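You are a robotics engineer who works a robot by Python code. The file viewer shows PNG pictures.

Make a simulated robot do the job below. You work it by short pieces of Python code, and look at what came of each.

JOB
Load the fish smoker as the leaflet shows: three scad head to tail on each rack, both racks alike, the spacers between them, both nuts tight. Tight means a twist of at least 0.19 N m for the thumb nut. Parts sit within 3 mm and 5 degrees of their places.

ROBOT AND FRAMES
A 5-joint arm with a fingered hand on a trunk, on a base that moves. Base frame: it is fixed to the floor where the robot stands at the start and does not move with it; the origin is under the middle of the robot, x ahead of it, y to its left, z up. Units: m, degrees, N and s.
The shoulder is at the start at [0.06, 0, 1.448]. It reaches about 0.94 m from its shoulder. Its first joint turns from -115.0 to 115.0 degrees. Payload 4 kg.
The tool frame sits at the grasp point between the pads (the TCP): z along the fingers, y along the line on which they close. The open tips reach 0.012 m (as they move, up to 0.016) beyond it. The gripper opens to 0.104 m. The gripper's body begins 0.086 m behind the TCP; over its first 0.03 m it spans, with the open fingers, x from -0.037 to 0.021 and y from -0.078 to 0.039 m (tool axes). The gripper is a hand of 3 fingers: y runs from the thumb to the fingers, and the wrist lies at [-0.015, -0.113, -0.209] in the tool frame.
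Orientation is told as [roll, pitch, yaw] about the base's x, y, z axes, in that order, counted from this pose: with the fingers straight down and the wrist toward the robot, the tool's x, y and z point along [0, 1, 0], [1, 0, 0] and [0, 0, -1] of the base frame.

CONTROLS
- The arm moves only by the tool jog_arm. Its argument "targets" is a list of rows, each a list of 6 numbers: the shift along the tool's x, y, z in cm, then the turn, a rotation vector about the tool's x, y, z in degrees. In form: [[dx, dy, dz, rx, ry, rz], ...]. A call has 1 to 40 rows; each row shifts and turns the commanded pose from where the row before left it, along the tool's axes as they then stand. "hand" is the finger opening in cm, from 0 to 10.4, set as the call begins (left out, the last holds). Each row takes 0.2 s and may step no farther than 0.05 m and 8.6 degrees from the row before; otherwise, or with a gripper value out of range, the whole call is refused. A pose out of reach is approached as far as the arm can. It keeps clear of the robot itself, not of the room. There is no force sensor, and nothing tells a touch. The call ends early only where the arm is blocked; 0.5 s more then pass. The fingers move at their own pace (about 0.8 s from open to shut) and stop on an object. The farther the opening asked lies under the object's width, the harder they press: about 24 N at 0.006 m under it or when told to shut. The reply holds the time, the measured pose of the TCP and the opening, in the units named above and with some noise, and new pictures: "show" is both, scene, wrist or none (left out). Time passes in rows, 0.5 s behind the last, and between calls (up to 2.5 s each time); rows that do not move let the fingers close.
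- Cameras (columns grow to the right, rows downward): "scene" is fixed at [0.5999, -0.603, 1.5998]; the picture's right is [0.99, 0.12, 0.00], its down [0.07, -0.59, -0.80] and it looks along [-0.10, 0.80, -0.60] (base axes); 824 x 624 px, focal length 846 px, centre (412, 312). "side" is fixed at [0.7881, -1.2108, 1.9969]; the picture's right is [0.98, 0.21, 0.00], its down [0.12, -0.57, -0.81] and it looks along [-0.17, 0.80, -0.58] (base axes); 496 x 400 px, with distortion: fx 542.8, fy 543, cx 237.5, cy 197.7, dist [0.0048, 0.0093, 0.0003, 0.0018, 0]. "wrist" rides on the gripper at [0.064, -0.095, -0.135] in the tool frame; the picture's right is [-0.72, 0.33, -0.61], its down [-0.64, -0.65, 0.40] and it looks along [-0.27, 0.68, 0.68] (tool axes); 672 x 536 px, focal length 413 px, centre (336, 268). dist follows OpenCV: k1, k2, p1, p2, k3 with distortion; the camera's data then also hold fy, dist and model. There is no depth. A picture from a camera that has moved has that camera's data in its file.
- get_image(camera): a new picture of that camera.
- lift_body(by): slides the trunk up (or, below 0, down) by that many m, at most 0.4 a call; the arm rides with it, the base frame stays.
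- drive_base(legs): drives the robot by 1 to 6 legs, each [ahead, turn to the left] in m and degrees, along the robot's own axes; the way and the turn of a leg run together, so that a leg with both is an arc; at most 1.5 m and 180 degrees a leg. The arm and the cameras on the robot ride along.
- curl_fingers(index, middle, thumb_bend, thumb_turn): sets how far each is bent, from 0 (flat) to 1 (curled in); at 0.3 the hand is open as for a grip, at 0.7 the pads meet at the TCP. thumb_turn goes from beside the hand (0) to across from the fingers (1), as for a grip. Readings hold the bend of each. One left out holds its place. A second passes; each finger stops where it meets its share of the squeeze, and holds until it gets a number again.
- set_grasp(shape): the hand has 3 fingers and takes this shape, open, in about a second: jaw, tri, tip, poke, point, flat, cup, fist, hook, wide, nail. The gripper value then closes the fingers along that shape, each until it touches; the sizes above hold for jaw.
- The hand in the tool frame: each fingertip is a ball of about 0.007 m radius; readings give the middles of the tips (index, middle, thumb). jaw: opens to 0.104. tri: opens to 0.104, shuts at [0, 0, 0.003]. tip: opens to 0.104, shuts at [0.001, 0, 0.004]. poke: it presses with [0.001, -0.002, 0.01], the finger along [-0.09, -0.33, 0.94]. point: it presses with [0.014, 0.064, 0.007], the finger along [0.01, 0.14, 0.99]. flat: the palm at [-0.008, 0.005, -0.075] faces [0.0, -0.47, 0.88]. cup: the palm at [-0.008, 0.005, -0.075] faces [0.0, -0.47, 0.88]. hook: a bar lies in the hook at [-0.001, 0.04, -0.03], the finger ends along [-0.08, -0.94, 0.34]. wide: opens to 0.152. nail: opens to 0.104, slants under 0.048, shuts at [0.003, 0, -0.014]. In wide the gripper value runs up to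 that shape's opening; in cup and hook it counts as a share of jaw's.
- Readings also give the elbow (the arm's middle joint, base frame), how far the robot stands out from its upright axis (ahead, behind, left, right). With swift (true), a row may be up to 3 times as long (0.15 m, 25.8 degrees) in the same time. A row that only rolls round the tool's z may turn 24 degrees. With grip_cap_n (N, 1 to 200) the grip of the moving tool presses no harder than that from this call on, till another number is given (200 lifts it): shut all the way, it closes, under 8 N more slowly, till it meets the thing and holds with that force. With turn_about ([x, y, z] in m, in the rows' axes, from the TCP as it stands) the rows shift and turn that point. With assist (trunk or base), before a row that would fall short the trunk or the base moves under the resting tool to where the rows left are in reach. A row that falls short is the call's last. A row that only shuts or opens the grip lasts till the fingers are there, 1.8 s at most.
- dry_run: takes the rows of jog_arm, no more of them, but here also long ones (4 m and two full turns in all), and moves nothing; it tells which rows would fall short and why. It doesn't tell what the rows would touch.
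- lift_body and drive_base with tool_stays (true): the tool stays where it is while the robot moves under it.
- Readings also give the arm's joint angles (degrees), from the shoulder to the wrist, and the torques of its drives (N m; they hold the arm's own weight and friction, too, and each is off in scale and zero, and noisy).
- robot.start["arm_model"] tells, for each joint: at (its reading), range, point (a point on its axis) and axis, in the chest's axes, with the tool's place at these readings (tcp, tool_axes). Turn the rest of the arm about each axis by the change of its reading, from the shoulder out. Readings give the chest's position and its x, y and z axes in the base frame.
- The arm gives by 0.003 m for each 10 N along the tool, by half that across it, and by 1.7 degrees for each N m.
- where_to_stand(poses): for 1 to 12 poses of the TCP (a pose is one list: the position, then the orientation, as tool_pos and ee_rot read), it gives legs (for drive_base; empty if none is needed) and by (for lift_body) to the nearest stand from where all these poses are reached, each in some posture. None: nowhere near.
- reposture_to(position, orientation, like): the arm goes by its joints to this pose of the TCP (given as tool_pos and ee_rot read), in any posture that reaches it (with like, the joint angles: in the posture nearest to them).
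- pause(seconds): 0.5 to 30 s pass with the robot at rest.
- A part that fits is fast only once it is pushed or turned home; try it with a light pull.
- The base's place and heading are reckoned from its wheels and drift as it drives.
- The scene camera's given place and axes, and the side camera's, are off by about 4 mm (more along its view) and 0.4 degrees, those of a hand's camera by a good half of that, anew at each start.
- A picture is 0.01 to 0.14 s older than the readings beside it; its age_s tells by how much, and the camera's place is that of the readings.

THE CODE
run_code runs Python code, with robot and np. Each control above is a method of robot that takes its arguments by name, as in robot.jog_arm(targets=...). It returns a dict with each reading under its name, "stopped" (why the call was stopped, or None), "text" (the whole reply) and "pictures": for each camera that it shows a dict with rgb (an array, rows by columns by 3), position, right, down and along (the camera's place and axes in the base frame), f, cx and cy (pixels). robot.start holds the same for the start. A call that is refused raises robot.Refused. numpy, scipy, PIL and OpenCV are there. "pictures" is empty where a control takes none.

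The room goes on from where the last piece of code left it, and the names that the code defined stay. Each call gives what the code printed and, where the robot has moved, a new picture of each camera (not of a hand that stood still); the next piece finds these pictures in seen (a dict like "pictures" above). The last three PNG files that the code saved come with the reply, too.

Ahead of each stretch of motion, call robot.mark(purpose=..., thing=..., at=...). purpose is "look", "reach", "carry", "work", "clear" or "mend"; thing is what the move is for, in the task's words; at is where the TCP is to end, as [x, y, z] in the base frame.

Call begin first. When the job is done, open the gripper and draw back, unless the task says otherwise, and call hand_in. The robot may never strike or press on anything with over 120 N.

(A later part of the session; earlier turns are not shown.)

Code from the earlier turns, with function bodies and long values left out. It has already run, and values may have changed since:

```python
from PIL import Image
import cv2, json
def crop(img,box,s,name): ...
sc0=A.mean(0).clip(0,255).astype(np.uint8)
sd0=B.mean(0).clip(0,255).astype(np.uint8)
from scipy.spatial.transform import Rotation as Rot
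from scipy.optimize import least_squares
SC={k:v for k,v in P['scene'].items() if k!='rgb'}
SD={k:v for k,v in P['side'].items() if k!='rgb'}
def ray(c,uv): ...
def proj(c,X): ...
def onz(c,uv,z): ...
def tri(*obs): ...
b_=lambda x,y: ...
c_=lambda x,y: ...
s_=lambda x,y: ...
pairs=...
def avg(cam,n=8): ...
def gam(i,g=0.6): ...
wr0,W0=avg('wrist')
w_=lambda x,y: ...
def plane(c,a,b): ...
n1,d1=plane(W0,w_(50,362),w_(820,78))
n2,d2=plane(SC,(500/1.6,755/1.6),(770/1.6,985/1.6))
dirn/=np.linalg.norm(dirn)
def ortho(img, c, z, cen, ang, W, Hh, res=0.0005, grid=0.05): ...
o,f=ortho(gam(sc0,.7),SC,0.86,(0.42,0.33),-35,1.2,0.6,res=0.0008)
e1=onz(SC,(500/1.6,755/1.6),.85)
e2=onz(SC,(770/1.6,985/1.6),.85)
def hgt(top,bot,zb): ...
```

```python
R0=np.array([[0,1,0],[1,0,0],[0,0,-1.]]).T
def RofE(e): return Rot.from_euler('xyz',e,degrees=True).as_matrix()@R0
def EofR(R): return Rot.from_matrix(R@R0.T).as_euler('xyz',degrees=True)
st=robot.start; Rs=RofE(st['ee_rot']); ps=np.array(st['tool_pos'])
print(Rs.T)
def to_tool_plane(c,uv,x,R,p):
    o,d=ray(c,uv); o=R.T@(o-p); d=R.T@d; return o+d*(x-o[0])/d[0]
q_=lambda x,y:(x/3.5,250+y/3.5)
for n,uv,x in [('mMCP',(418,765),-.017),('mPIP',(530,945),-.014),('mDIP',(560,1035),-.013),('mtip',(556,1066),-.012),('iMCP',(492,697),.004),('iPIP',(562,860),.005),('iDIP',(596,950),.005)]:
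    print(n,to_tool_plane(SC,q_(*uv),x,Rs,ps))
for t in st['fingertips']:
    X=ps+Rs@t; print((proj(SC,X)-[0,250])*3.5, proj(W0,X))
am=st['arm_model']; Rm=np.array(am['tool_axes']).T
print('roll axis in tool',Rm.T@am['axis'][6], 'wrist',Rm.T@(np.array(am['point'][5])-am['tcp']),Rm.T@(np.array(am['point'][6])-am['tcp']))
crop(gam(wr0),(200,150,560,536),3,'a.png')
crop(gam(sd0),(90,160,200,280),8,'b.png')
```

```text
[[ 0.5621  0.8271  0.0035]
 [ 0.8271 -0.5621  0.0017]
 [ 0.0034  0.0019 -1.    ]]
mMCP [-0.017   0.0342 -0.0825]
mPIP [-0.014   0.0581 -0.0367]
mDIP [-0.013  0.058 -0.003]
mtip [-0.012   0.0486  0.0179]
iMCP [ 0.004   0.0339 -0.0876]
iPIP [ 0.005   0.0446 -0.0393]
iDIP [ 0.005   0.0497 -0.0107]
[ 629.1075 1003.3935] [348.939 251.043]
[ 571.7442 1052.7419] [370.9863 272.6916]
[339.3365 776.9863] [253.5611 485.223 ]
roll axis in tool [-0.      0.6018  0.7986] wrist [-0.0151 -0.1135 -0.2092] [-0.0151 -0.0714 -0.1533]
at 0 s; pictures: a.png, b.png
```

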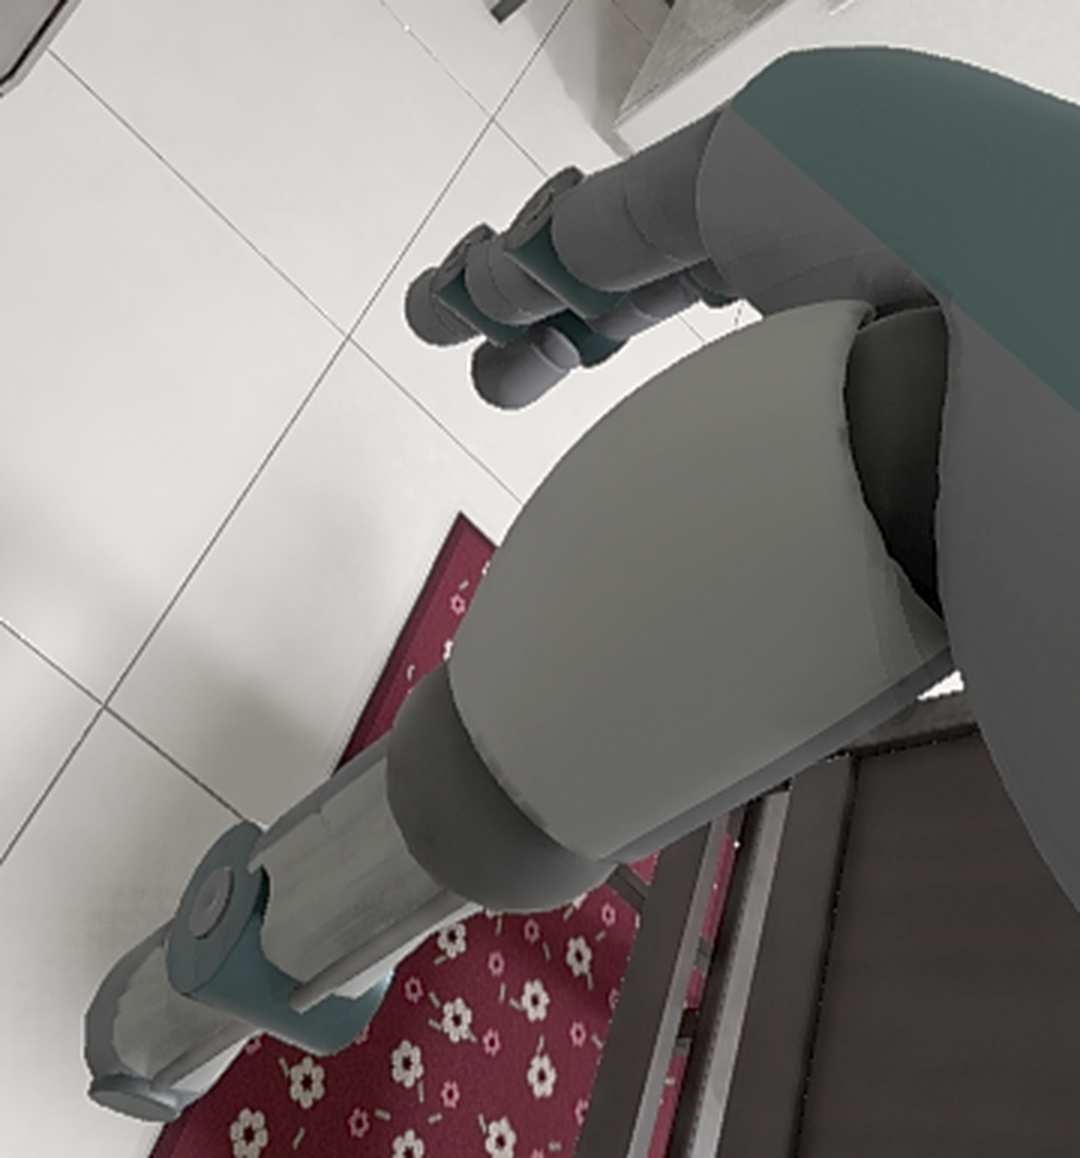

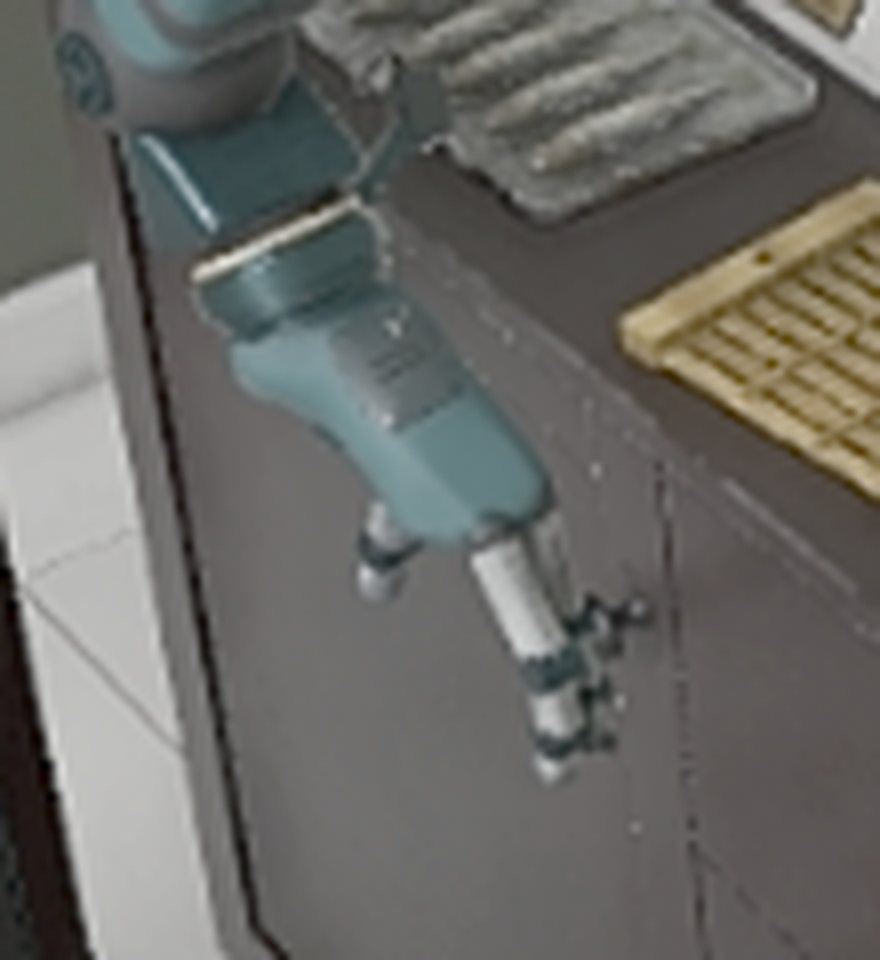

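```python
AX=np.array([0,0.6018,0.7986]); HX=np.array([0,0.7986,-0.6018]); XX=np.array([1.,0,0])
M_R=np.array([XX,HX,AX])  # tool -> (x,h,down)
FT=[(st['bend'],st['fingertips'])]
last=st
def show(r):
    global last
    last=r
    print({k:r[k] for k in ['stopped','time_s','tool_pos','ee_rot','width','bend','joint angles','joint torques']})
    print('tips',r['fingertips'],'\n xhd mm',(1000*np.array(r['fingertips'])@M_R.T).round(1).tolist())
def curl(**k):
    r=robot.curl_fingers(**k); FT.append((r['bend'],r['fingertips'])); show(r); return r
robot.mark(purpose='reach',thing='rack',at=st['tool_pos'])
r=curl(index=0.7,middle=1.0,thumb_bend=0.7,thumb_turn=0.6)
print(r['text'])
```

```text
{'stopped': None, 'time_s': 1.3, 'tool_pos': [0.2967, -0.1396, 1.0196], 'ee_rot': [0.2, -0.1, -34.2], 'width': 0.0189, 'bend': [0.63, 0.72, 0.71, 0.81], 'joint angles': [33.8, 67.4, 0.0, 146.5, 0.0, -70.9, 0.5], 'joint torques': [0.25, -10.29, -0.64, 2.83, 0.05, -0.68, 0.02]}
tips [[0.007, 0.0126, 0.0047], [-0.0108, 0.008, -0.0065], [0.0314, -0.0102, 0.0009]] 
 xhd mm [[7.0, 7.2, 11.3], [-10.8, 10.3, -0.4], [31.4, -8.7, -5.4]]
time_s: 1.3
tool_pos: [0.2967, -0.1396, 1.0196]
ee_rot: [0.2, -0.1, -34.2]
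width: 0.0189
shape: fingers
bend: [0.63, 0.72, 0.71, 0.81]
fingertips: [[0.007, 0.0126, 0.0047], [-0.0108, 0.008, -0.0065], [0.0314, -0.0102, 0.0009]]
joint angles: [33.8, 67.4, 0.0, 146.5, 0.0, -70.9, 0.5]
joint torques: [0.25, -10.29, -0.64, 2.83, 0.05, -0.68, 0.02]
elbow: [0.3341, -0.1844, 1.5436]
trunk travel left (down, up): [-0.961, 0.029]
robot x, y, heading: [0.0034, -0.0035, -0.0]
stands out: [0.416, 0.286, 0.326, 0.326]
chest position: [-0.0003, 0.0007, 1.4477]
chest axes: [[1.0, 0.0, 0.0], [0.0, 1.0, 0.0], [0.0, 0.0, 1.0]]
at 1 s; pictures: scene, wrist, side
```

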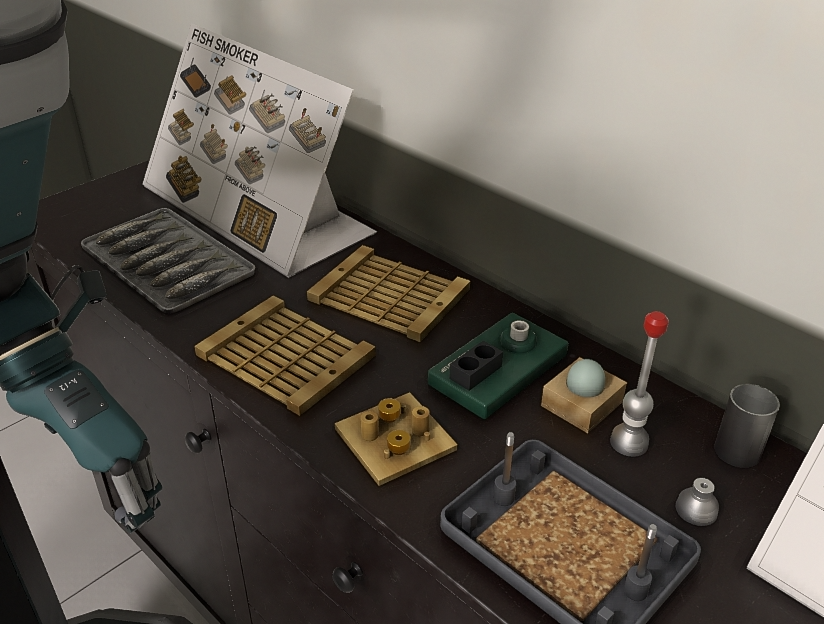

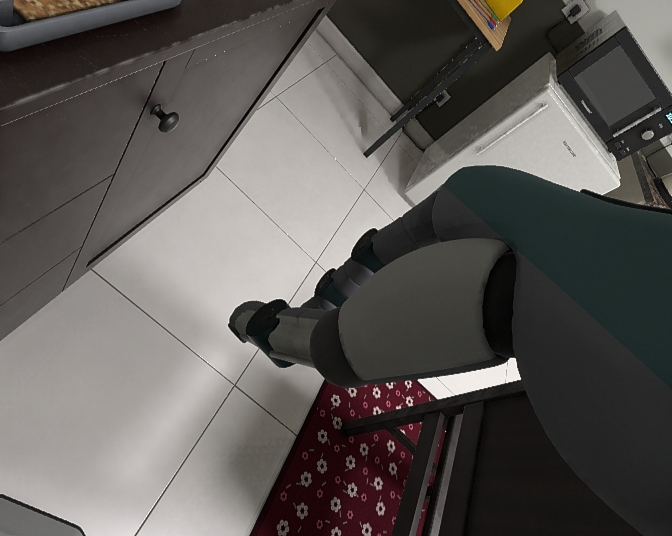

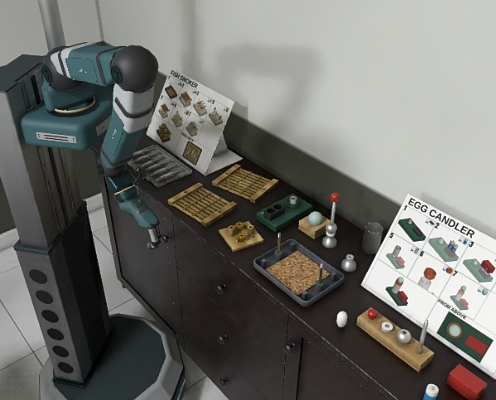

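```python
r=robot.pause(seconds=0.5); FT.append((r['bend'],r['fingertips'])); show(r)
d=robot.dry_run(targets=[[0,0,-1,0,0,0]]); print(d)
```

```text
{'stopped': None, 'time_s': 1.8, 'tool_pos': [0.2968, -0.1396, 1.0196], 'ee_rot': [0.2, -0.1, -34.2], 'width': 0.0235, 'bend': [0.7, 0.81, 0.7, 0.73], 'joint angles': [33.8, 67.4, 0.0, 146.5, 0.0, -70.9, 0.5], 'joint torques': [0.13, -10.3, -0.52, 3.41, 0.02, -0.64, 0.0]}
tips [[0.0053, 0.0062, 0.0042], [-0.0102, -0.0093, -0.0206], [0.0402, -0.0096, -0.0022]] 
 xhd mm [[5.3, 2.4, 7.1], [-10.2, 5.0, -22.0], [40.2, -6.3, -7.5]]
{'stopped': None, 'text': 'would fall short: row 1 (row 1: joint 3 at its end (1 is at the shoulder); short by 0.008 m and 0.0 degrees; no clear posture reaches the last pose from here; it does with the tool turned by [8.0, 12.0, 0.0] degrees about the base axes; with assist the robot looks for a place from which the rows are in reach)\nfingertips at the last pose, as now bent (base frame): [[0.306, -0.139, 1.025], [0.283, -0.143, 1.05], [0.311, -0.101, 1.032]]', 'would fall short': 'row 1 (row 1: joint 3 at its end (1 is at the shoulder); short by 0.008 m and 0.0 degrees; no clear posture reaches the last pose from here; it does with the tool turned by [8.0, 12.0, 0.0] degrees about the base axes; with assist the robot looks for a place from which the rows are in reach)', 'fingertips at the last pose, as now bent (base frame)': [[0.306, -0.139, 1.025], [0.283, -0.143, 1.05], [0.311, -0.101, 1.032]], 'pictures': {}}
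at 2 s; pictures: scene, wrist, side
```

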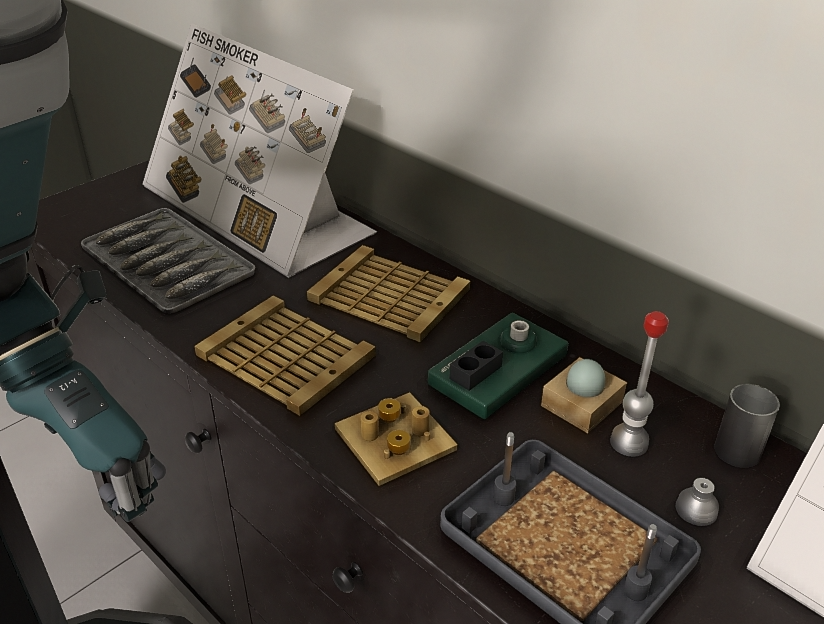

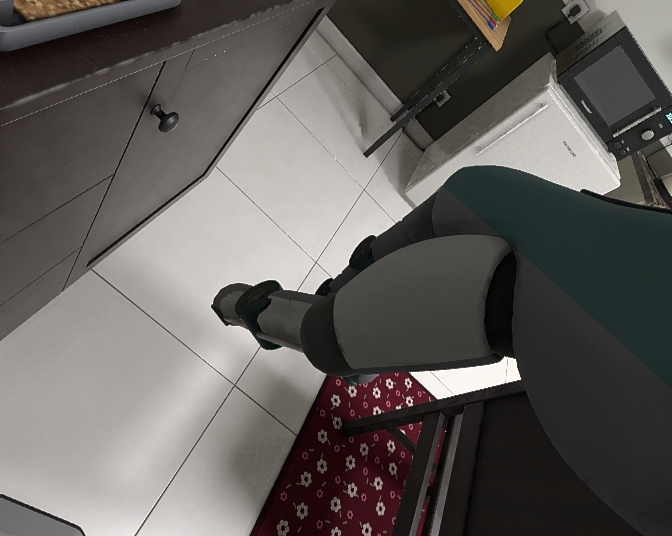

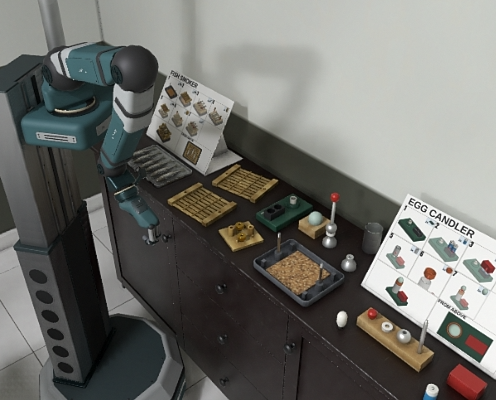

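```python
def wait(s=0.5):
    r=robot.pause(seconds=s); FT.append((r['bend'],r['fingertips'])); show(r); return r
wait();wait();wait()
sc1,_=avg('scene',4); crop(gam(sc1),(0,350,250,600),4,'a.png')
```

```text
{'stopped': None, 'time_s': 2.3, 'tool_pos': [0.2968, -0.1396, 1.0196], 'ee_rot': [0.2, -0.1, -34.2], 'width': 0.0303, 'bend': [0.7, 0.9, 0.7, 0.66], 'joint angles': [33.8, 67.4, 0.0, 146.5, 0.0, -70.9, 0.5], 'joint torques': [0.36, -10.55, -0.62, 3.33, 0.08, -0.66, 0.0]}
tips [[0.0053, 0.0062, 0.0042], [-0.0101, -0.0195, -0.0381], [0.0467, -0.0091, -0.0057]] 
 xhd mm [[5.3, 2.4, 7.1], [-10.1, 7.4, -42.2], [46.7, -3.8, -10.0]]
{'stopped': None, 'time_s': 2.8, 'tool_pos': [0.2968, -0.1396, 1.0196], 'ee_rot': [0.2, -0.1, -34.2], 'width': 0.0313, 'bend': [0.7, 0.93, 0.7, 0.65], 'joint angles': [33.8, 67.4, 0.0, 146.5, 0.0, -70.9, 0.5], 'joint torques': [0.38, -10.2, -0.76, 3.15, 0.07, -0.66, 0.01]}
tips [[0.0053, 0.0062, 0.0042], [-0.0092, -0.0174, -0.0454], [0.0486, -0.0087, -0.0058]] 
 xhd mm [[5.3, 2.4, 7.1], [-9.2, 13.4, -46.7], [48.6, -3.5, -9.9]]
{'stopped': None, 'time_s': 3.3, 'tool_pos': [0.2968, -0.1396, 1.0196], 'ee_rot': [0.2, -0.1, -34.2], 'width': 0.0316, 'bend': [0.7, 0.97, 0.7, 0.65], 'joint angles': [33.8, 67.4, 0.0, 146.5, 0.0, -70.9, 0.5], 'joint torques': [0.26, -10.4, -0.5, 3.36, 0.06, -0.66, 0.0]}
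tips [[0.0053, 0.0062, 0.0042], [-0.0099, -0.0133, -0.0523], [0.0486, -0.0087, -0.0058]] 
 xhd mm [[5.3, 2.4, 7.1], [-9.9, 20.9, -49.8], [48.6, -3.5, -9.9]]
at 3 s; pictures: scene, wrist, side, a.png
```

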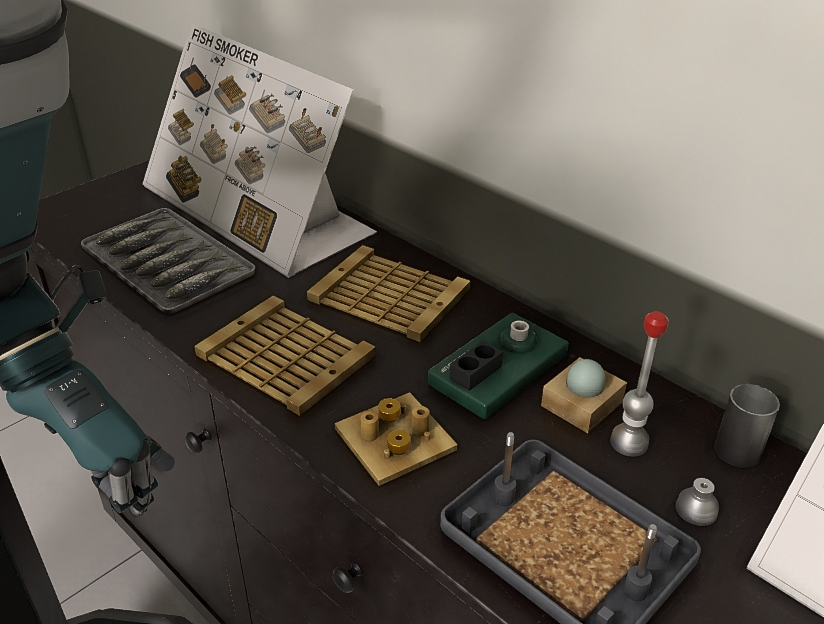

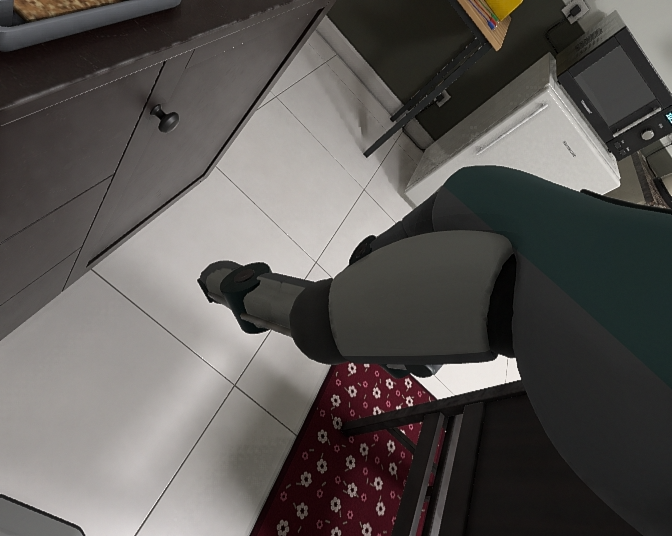

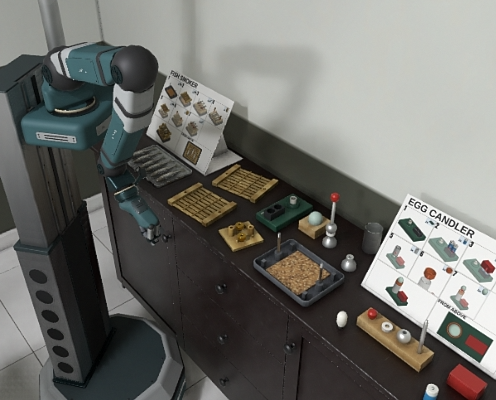

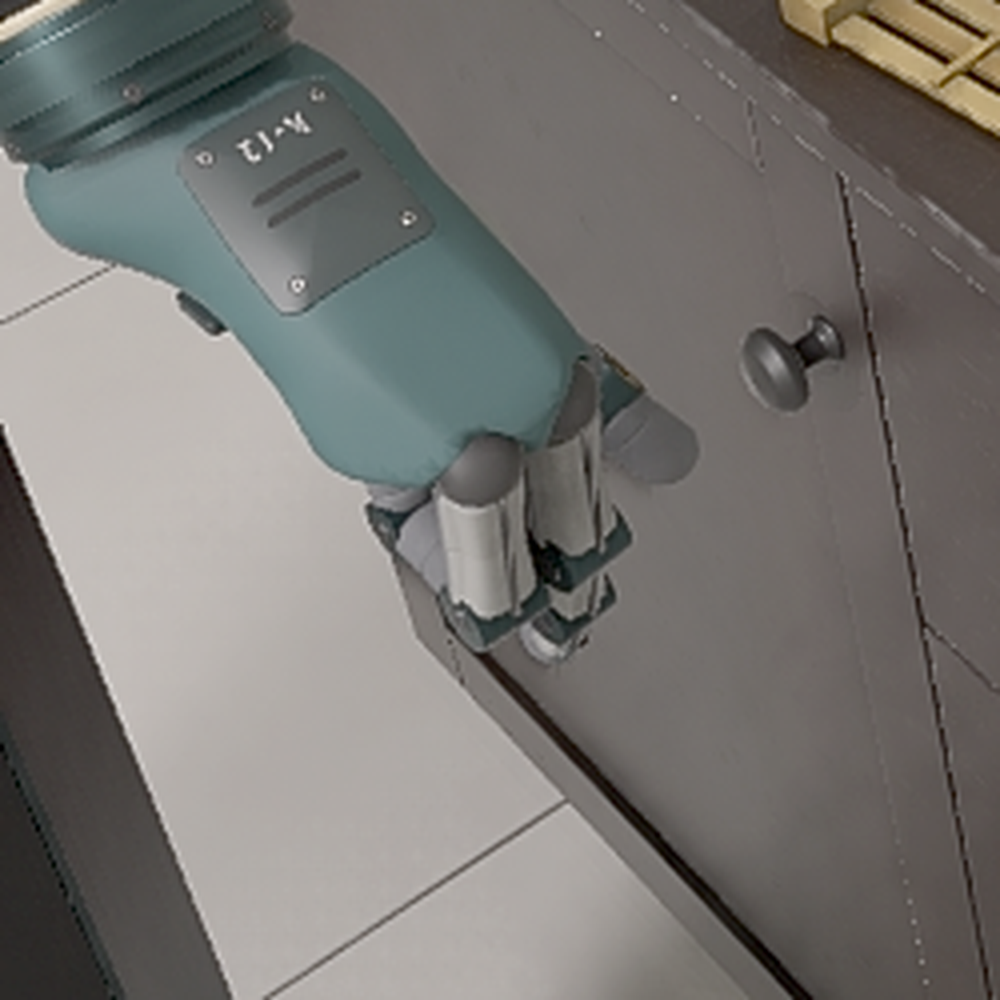

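```python
qa=np.array(am['at']); PT=np.array(am['point']); AXS=np.array(am['axis']); TCP0=np.array(am['tcp'])
U,_,Vt=np.linalg.svd(Rm); Rm=U@Vt
def fk_chest(q):
    R=Rm.copy(); p=TCP0.copy()
    for j in [6,5,3,1,0]:
        Q=Rot.from_rotvec(AXS[j]/np.linalg.norm(AXS[j])*np.radians(q[j]-qa[j])).as_matrix(); R=Q@R; p=PT[j]+Q@(p-PT[j])
    return p,R
L1=np.linalg.norm(PT[3]-PT[1]);L2=np.linalg.norm(PT[5]-PT[3]);print(L1,L2)
zt=0.85
pts={'fishfar':onz(SC,(70+330/6,190+235/6),zt+.012),'fishnear':onz(SC,(70+750/6,190+545/6),zt+.012)}
for k,h in [('rackA h1',.015),('rackA h2',.015),('rackB h1',.015),('rackB h2',.015),('sp1',.036),('sp2',.036),('n1',.026),('n2',.026)]: pts[k]=onz(SC,pairs[k][0],zt+h)
pts['postL']=onz(SC,c_(343,325),zt+.028);pts['postR']=onz(SC,c_(880,697),zt+.028)
print(hgt(c_(362,138),c_(343,325),zt+.028),hgt(c_(932,506),c_(880,697),zt+.028),np.linalg.norm(pts['postL']-pts['postR']))
ang=np.radians(-38.5); uu=np.array([np.cos(ang),np.sin(ang),0]); nn=np.array([-np.sin(ang),np.cos(ang),0])
for k,v in pts.items(): print(k,v,'u,n',round(v@uu,3),round(v@nn,3),'dist',round(np.linalg.norm(v[:2]-[.06,0]),3),'az',round(np.degrees(np.arctan2(v[1],v[0]-.06)),1))
crop(gam(sd0),(20,280,260,400),5,'a.png')
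```

```text
0.34138093092614297 0.3566365516881297
(np.float64(0.07359809392727651), array([-0.2068, -0.0201])) (np.float64(0.07425116753099774), array([-0.4727, -0.1235])) 0.175415230898163
fishfar [-0.0262  0.5526  0.862 ] u,n -0.364 0.416 dist 0.559 az 98.9
fishnear [0.1402 0.4189 0.862 ] u,n -0.151 0.415 dist 0.427 az 79.2
rackA h1 [0.241  0.3208 0.865 ] u,n -0.011 0.401 dist 0.368 az 60.6
rackA h2 [0.3926 0.2307 0.865 ] u,n 0.164 0.425 dist 0.405 az 34.7
rackB h1 [0.3584 0.4719 0.865 ] u,n -0.013 0.592 dist 0.558 az 57.7
rackB h2 [0.519  0.4001 0.865 ] u,n 0.157 0.636 dist 0.609 az 41.1
sp1 [0.4588 0.1303 0.886 ] u,n 0.278 0.388 dist 0.42 az 18.1
sp2 [0.5195 0.1465 0.886 ] u,n 0.315 0.438 dist 0.482 az 17.7
n1 [0.478 0.163 0.876] u,n 0.273 0.425 dist 0.449 az 21.3
n2 [0.4973 0.1093 0.876 ] u,n 0.321 0.395 dist 0.451 az 14.0
postL [0.6263 0.0546 0.878 ] u,n 0.456 0.433 dist 0.569 az 5.5
postR [ 0.7647 -0.0532  0.878 ] u,n 0.632 0.434 dist 0.707 az -4.3
at 3 s; pictures: a.png
```

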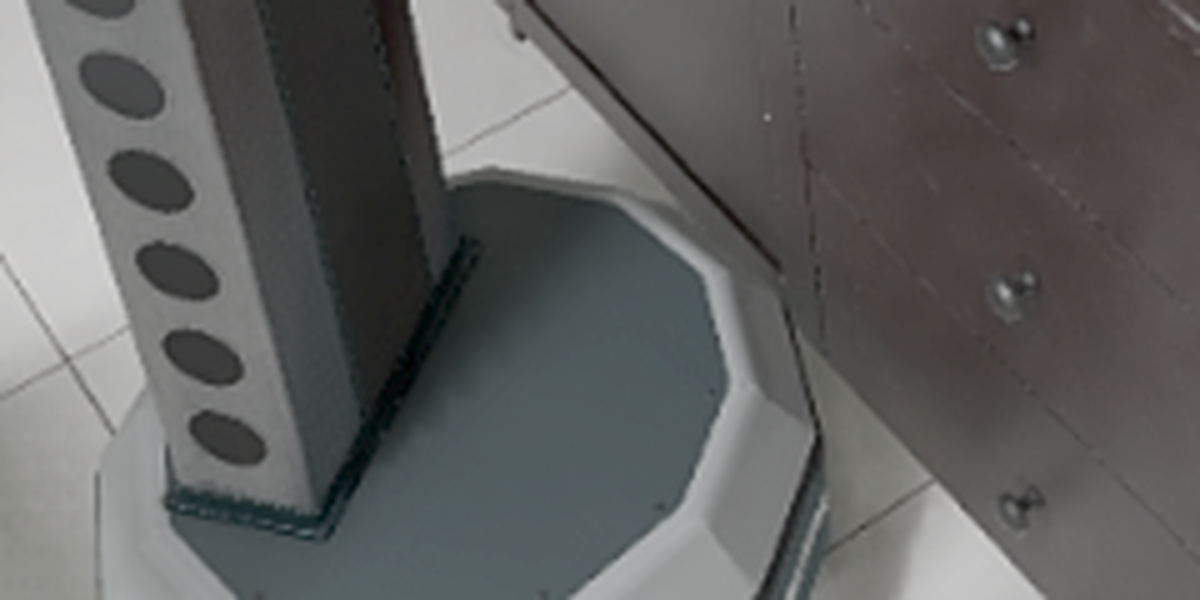

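```python
robot.mark(purpose='reach',thing='rack',at=[0.43,-0.15,1.02])
r=robot.drive_base(legs=[[-0.07,-25],[0.12,-30],[0.09,70]]); show(r); print(r['text'])
```

```text
{'stopped': None, 'time_s': 9.3, 'tool_pos': [0.4257, -0.1462, 1.0204], 'ee_rot': [0.3, 0.0, -18.4], 'width': 0.0316, 'bend': [0.7, 1.0, 0.7, 0.65], 'joint angles': [33.8, 67.4, 0.0, 146.4, 0.0, -70.8, 0.5], 'joint torques': [0.15, -10.78, -0.9, 3.16, 0.01, -0.69, 0.04]}
tips [[0.0053, 0.0062, 0.0042], [-0.0104, -0.0071, -0.0571], [0.0486, -0.0087, -0.0058]] 
 xhd mm [[5.3, 2.4, 7.1], [-10.4, 28.7, -49.9], [48.6, -3.5, -9.9]]
time_s: 9.3
tool_pos: [0.4257, -0.1462, 1.0204]
ee_rot: [0.3, 0.0, -18.4]
width: 0.0316
shape: fingers
bend: [0.7, 1.0, 0.7, 0.65]
fingertips: [[0.0053, 0.0062, 0.0042], [-0.0104, -0.0071, -0.0571], [0.0486, -0.0087, -0.0058]]
joint angles: [33.8, 67.4, 0.0, 146.4, 0.0, -70.8, 0.5]
joint torques: [0.15, -10.78, -0.9, 3.16, 0.01, -0.69, 0.04]
elbow: [0.4699, -0.1798, 1.5448]
trunk travel left (down, up): [-0.961, 0.029]
robot x, y, heading: [0.1009, -0.0919, 15.8]
stands out: [0.416, 0.286, 0.326, 0.326]
chest position: [0.1024, -0.0924, 1.4479]
chest axes: [[0.9623, 0.2719, -0.0001], [-0.2719, 0.9623, -0.0001], [0.0, 0.0002, 1.0]]
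at 9 s; pictures: scene, wrist, side
```

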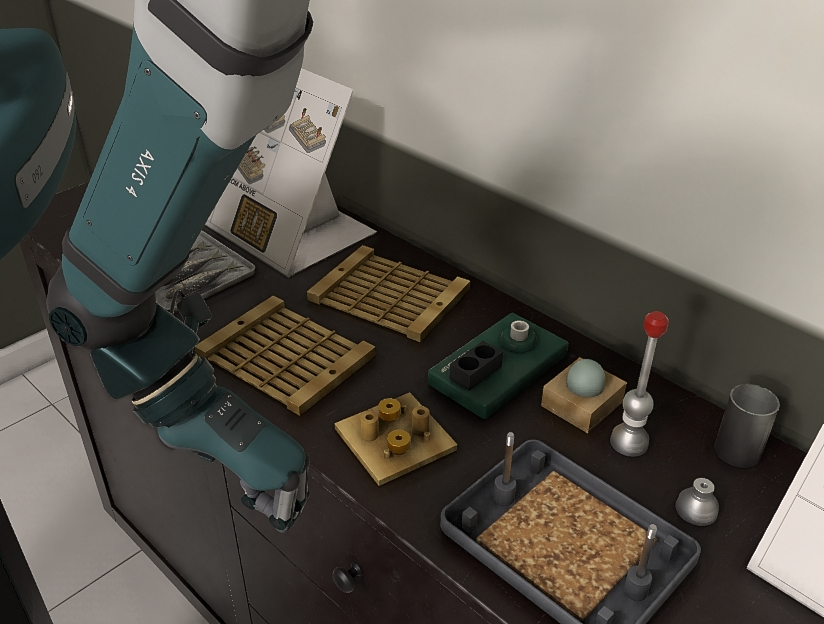

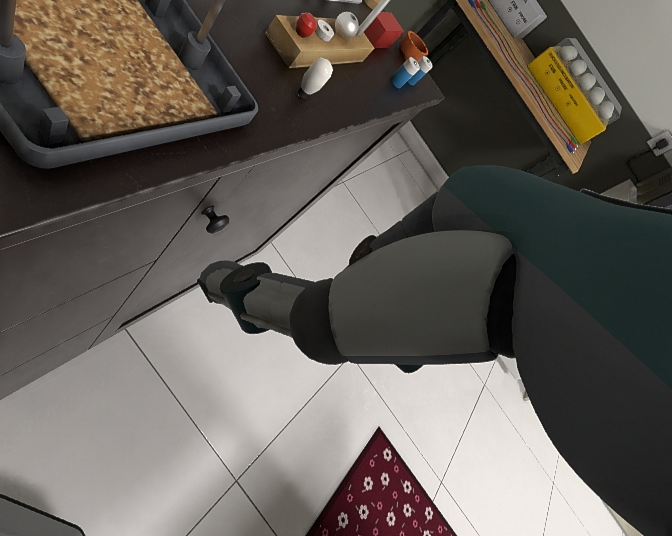

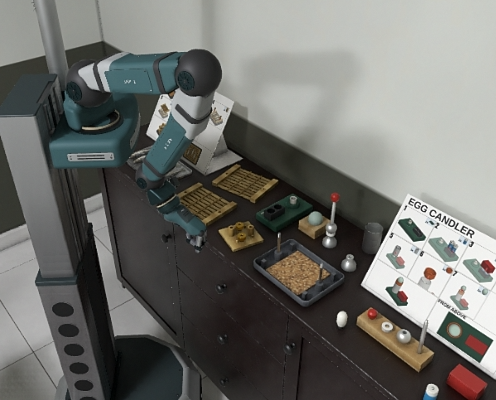

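```python
def Rframe(psi,tx=0,th=0):
    # columns: x,h,dn in base; tx: turn about own x (deg), th: turn about own h
    a=np.radians(psi); h=np.array([np.cos(a),np.sin(a),0]); x=np.array([-np.sin(a),np.cos(a),0])
    F=np.array([x,h,[0,0,-1.]]).T
    return F@Rot.from_rotvec(np.radians([tx,th,0])).as_matrix()
MRn=np.array([XX,HX/np.linalg.norm(HX),AX/np.linalg.norm(AX)])
def pose_of(G,psi,g=(0,0,0),tx=0,th=0):
    F=Rframe(psi,tx,th); return np.array(G,float)-F@np.array(g,float), F@MRn
def chest(r=None):
    r=r or last; C=np.array(r['chest axes']).T; U,_,V=np.linalg.svd(C); return np.array(r['chest position']),U@V
def fk(q,r=None):
    c,C=chest(r); p,R=fk_chest(q); return c+C@p,C@R
def ik(p,R,q0=None,r=None):
    q0=np.array(q0 if q0 is not None else last['joint angles'],float); idx=[0,1,3,5,6]
    def f(x):
        q=q0.copy(); q[idx]=x; pp,RR=fk(q,r); return np.r_[(pp-p)*1000,np.degrees(Rot.from_matrix(RR@R.T).as_rotvec())*3]
    s=least_squares(f,q0[idx]); q=q0.copy(); q[idx]=s.x; return q,np.linalg.norm(s.fun[:3]),np.linalg.norm(s.fun[3:])/3
def cur(r=None):
    r=r or last; return np.array(r['tool_pos']),RofE(r['ee_rot'])
def rows_from(poses,start=None):
    p,R=start if start is not None else cur(); rows=[]
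    for p2,R2 in poses:
        rows.append(list(map(float,np.r_[100*R.T@(p2-p),np.degrees(Rot.from_matrix(R.T@R2).as_rotvec())]))); p,R=p2,R2
    return rows
def ease(n):
    t=np.arange(1,n+1)/n; return 0.5*t+0.5*(t*t*(3-2*t))
def jpath(q1,n):
    q0=np.array(last['joint angles']); p0,R0_=cur(); pf,Rf=fk(q0); out=[]
    for s in ease(n):
        p,R=fk(q0+(q1-q0)*s); out.append((p+(1-s)*(p0-pf),R))
    return out
print(fk(last['joint angles'])[0],cur()[0])
p1,R1=pose_of([0.60,-0.10,1.04],0)
q1,e,er=ik(p1,R1); print(q1,e,er)
path=jpath(q1,10); rows=rows_from(path); print(np.round(rows,2)); print(robot.dry_run(targets=rows)['text'])
```

```text
[ 0.4264 -0.1466  1.0193] [ 0.4257 -0.1462  1.0204]
[20.4612 58.9993  0.     99.1646  0.     21.8366 -4.6817] 3.176823305347871e-07 0.004657405295818846
[[ 0.4   1.    1.13  2.37 -0.23 -1.09]
 [ 0.59  1.48  1.23  3.26 -0.35 -1.54]
 [ 0.74  1.89  0.95  3.92 -0.49 -1.86]
 [ 0.87  2.13  0.35  4.35 -0.62 -2.08]
 [ 0.95  2.13 -0.44  4.57 -0.73 -2.19]
 [ 0.98  1.85 -1.23  4.56 -0.82 -2.18]
 [ 0.96  1.36 -1.85  4.34 -0.86 -2.05]
 [ 0.88  0.78 -2.16  3.9  -0.83 -1.82]
 [ 0.75  0.27 -2.09  3.24 -0.73 -1.49]
 [ 0.56 -0.05 -1.66  2.36 -0.55 -1.07]]
every row is in reach
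fingertips at the last pose, as now bent (base frame): [[0.603, -0.094, 1.032], [0.628, -0.11, 1.089], [0.596, -0.051, 1.049]]
at 9 s; pictures: scene, wrist, side
```

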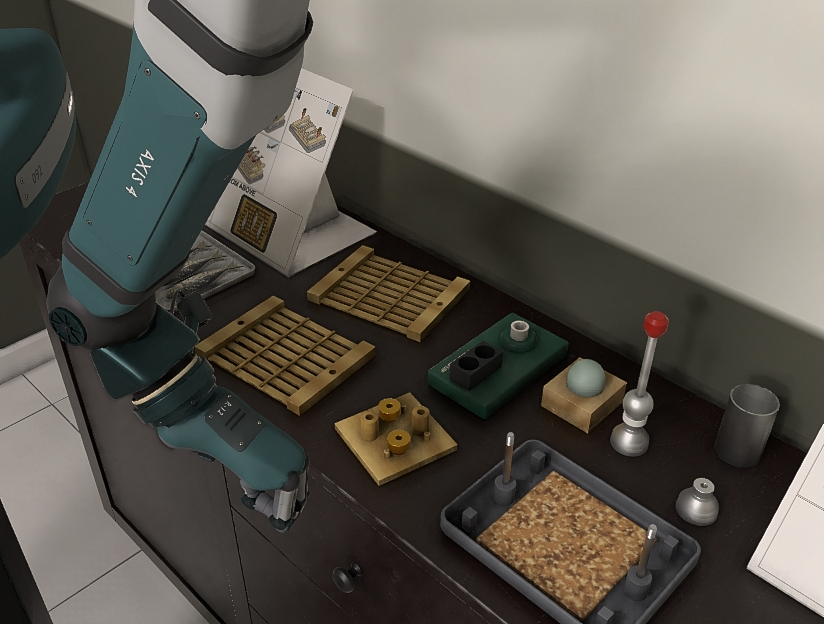

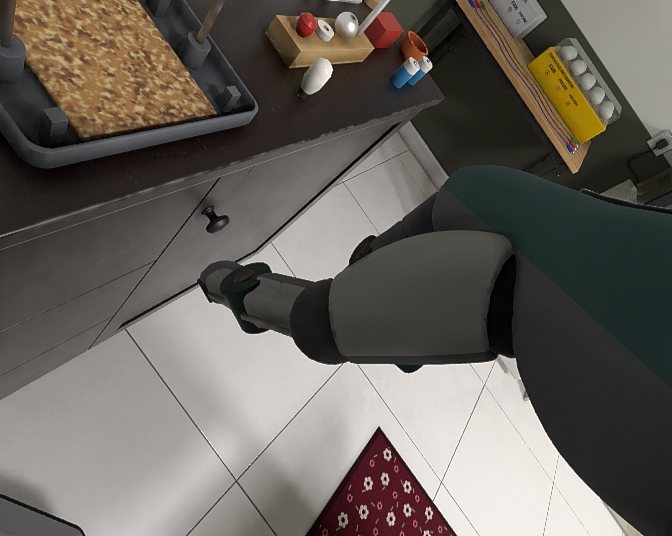

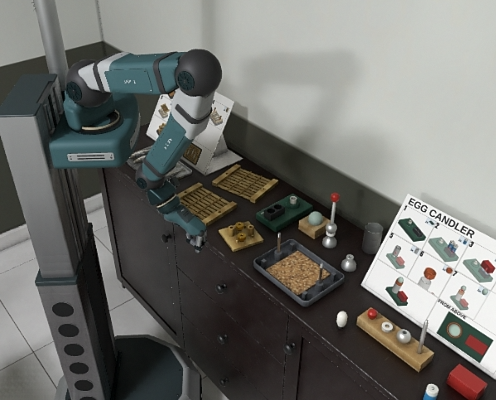

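```python
V={}
def snap(name,cam='wrist',n=6):
    im,c=avg(cam,n); V[name]=(im,c,cur(),last); return im,c
snap('w1')
def brief(r):
    global last
    last=r; FT.append((r['bend'],r['fingertips']))
    print('t',r['time_s'],'stopped',r['stopped'],'pos',r['tool_pos'],'rot',r['ee_rot'],'q',r['joint angles'],'tq',r['joint torques'])
    print('  bend',r['bend'],'xhd',(1000*np.array(r['fingertips'])@MRn.T).round(1).tolist())
robot.mark(purpose='reach',thing='rack',at=list(p1))
curl(index=0.73,thumb_bend=0.78)
r=robot.jog_arm(targets=rows); brief(r)
r=robot.lift_body(by=-0.26,tool_stays=True); brief(r); print(r['text'])
snap('w2');
```

```text
{'stopped': None, 'time_s': 10.2, 'tool_pos': [0.4255, -0.1466, 1.0204], 'ee_rot': [0.3, 0.0, -18.4], 'width': 0.0255, 'bend': [0.73, 1.0, 0.81, 0.71], 'joint angles': [33.7, 67.4, 0.0, 146.4, 0.0, -70.8, 0.6], 'joint torques': [0.3, -10.2, -0.43, 3.01, 0.04, -0.71, -0.04]}
tips [[0.0057, -0.0004, -0.0008], [-0.0104, -0.0071, -0.0571], [0.0436, 0.0062, -0.0113]] 
 xhd mm [[5.7, 0.2, -0.9], [-10.4, 28.7, -49.9], [43.6, 11.8, -5.3]]
t 12.7 stopped None pos [0.5991, -0.1003, 1.0392] rot [-0.1, 37.0, 0.2] q [20.3, 59.2, 0.0, 98.9, 0.0, 21.8, -4.8] tq [0.11, -14.33, -0.66, -4.09, 0.02, -0.12, 0.0]
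  bend [0.73, 1.0, 0.83, 0.72] xhd [[5.7, 0.2, -0.9], [-10.2, 29.2, -51.0], [43.6, 11.8, -5.3]]
t 17.1 stopped None pos [0.5994, -0.1002, 1.0396] rot [0.0, 36.8, 0.0] q [20.3, 26.4, 0.0, 104.3, 0.0, 49.3, -4.7] tq [0.29, -11.17, -0.35, -7.77, 0.04, -0.1, -0.04]
  bend [0.73, 1.0, 0.83, 0.72] xhd [[5.7, 0.2, -0.9], [-10.2, 29.2, -51.0], [43.6, 11.8, -5.3]]
time_s: 17.1
tool_pos: [0.5994, -0.1002, 1.0396]
ee_rot: [0.0, 36.8, 0.0]
width: 0.0256
shape: fingers
bend: [0.73, 1.0, 0.83, 0.72]
fingertips: [[0.0057, -0.0004, -0.0008], [-0.0102, -0.0074, -0.0583], [0.0436, 0.0062, -0.0113]]
joint angles: [20.3, 26.4, 0.0, 104.3, 0.0, 49.3, -4.7]
joint torques: [0.29, -11.17, -0.35, -7.77, 0.04, -0.1, -0.04]
elbow: [0.3407, -0.0877, 1.4777]
trunk travel left (down, up): [-0.701, 0.289]
robot x, y, heading: [0.1008, -0.092, 15.7]
stands out: [0.563, 0.286, 0.326, 0.326]
chest position: [0.1003, -0.0924, 1.1914]
chest axes: [[0.9627, 0.2707, 0.0], [-0.2707, 0.9627, -0.0001], [0.0, 0.0001, 1.0]]
at 17 s; pictures: scene, wrist, side
```

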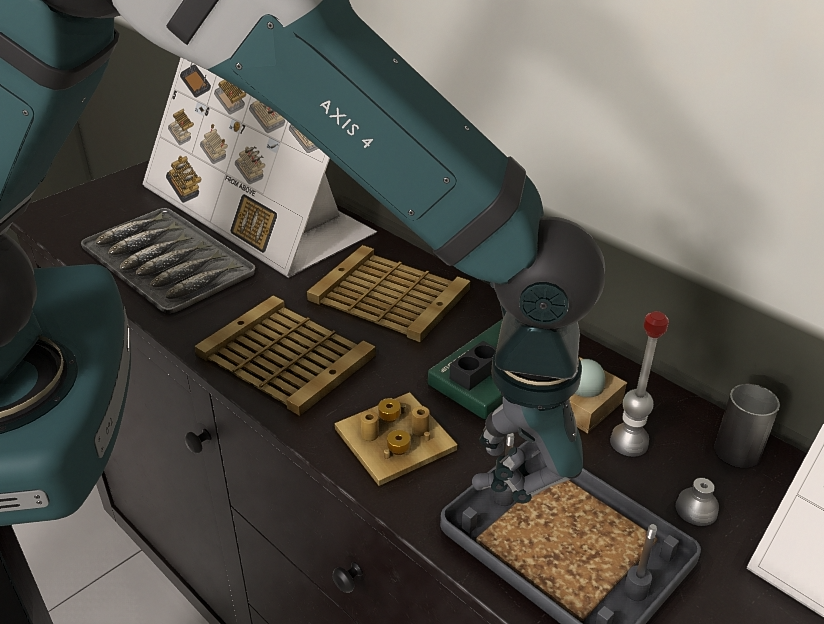

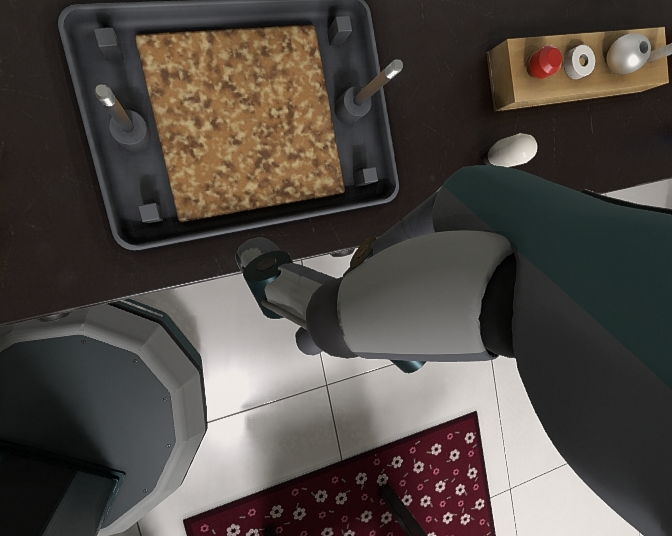

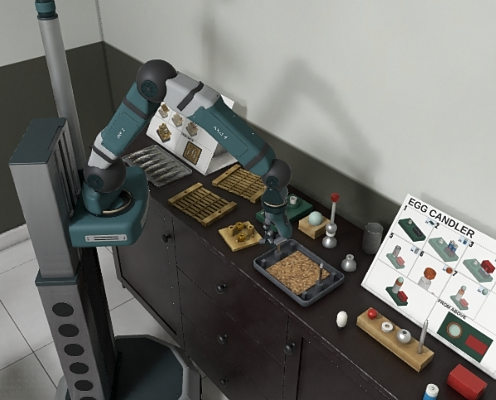

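```python
snap('s2','scene')
crop(gam(V['s2'][0]),(450,380,610,520),8,'a.png')
crop(gam(V['w2'][0],.7),(40,0,420,270),3.5,'b.png')
crop(gam(V['w1'][0],.7),(0,0,380,270),3.5,'c.png')
p,R=cur()
for t in last['fingertips']:
    X=p+R@t; print((proj(SC,X)-[450,380])*8, proj(V['w2'][1],X))
```

```text
[254.602  800.1009] [313.5229 338.0552]
[551.9135 607.4613] [445.7833 333.1302]
[377.3833 530.7049] [263.4051 258.2246]
at 17 s; pictures: a.png, b.png, c.png
```

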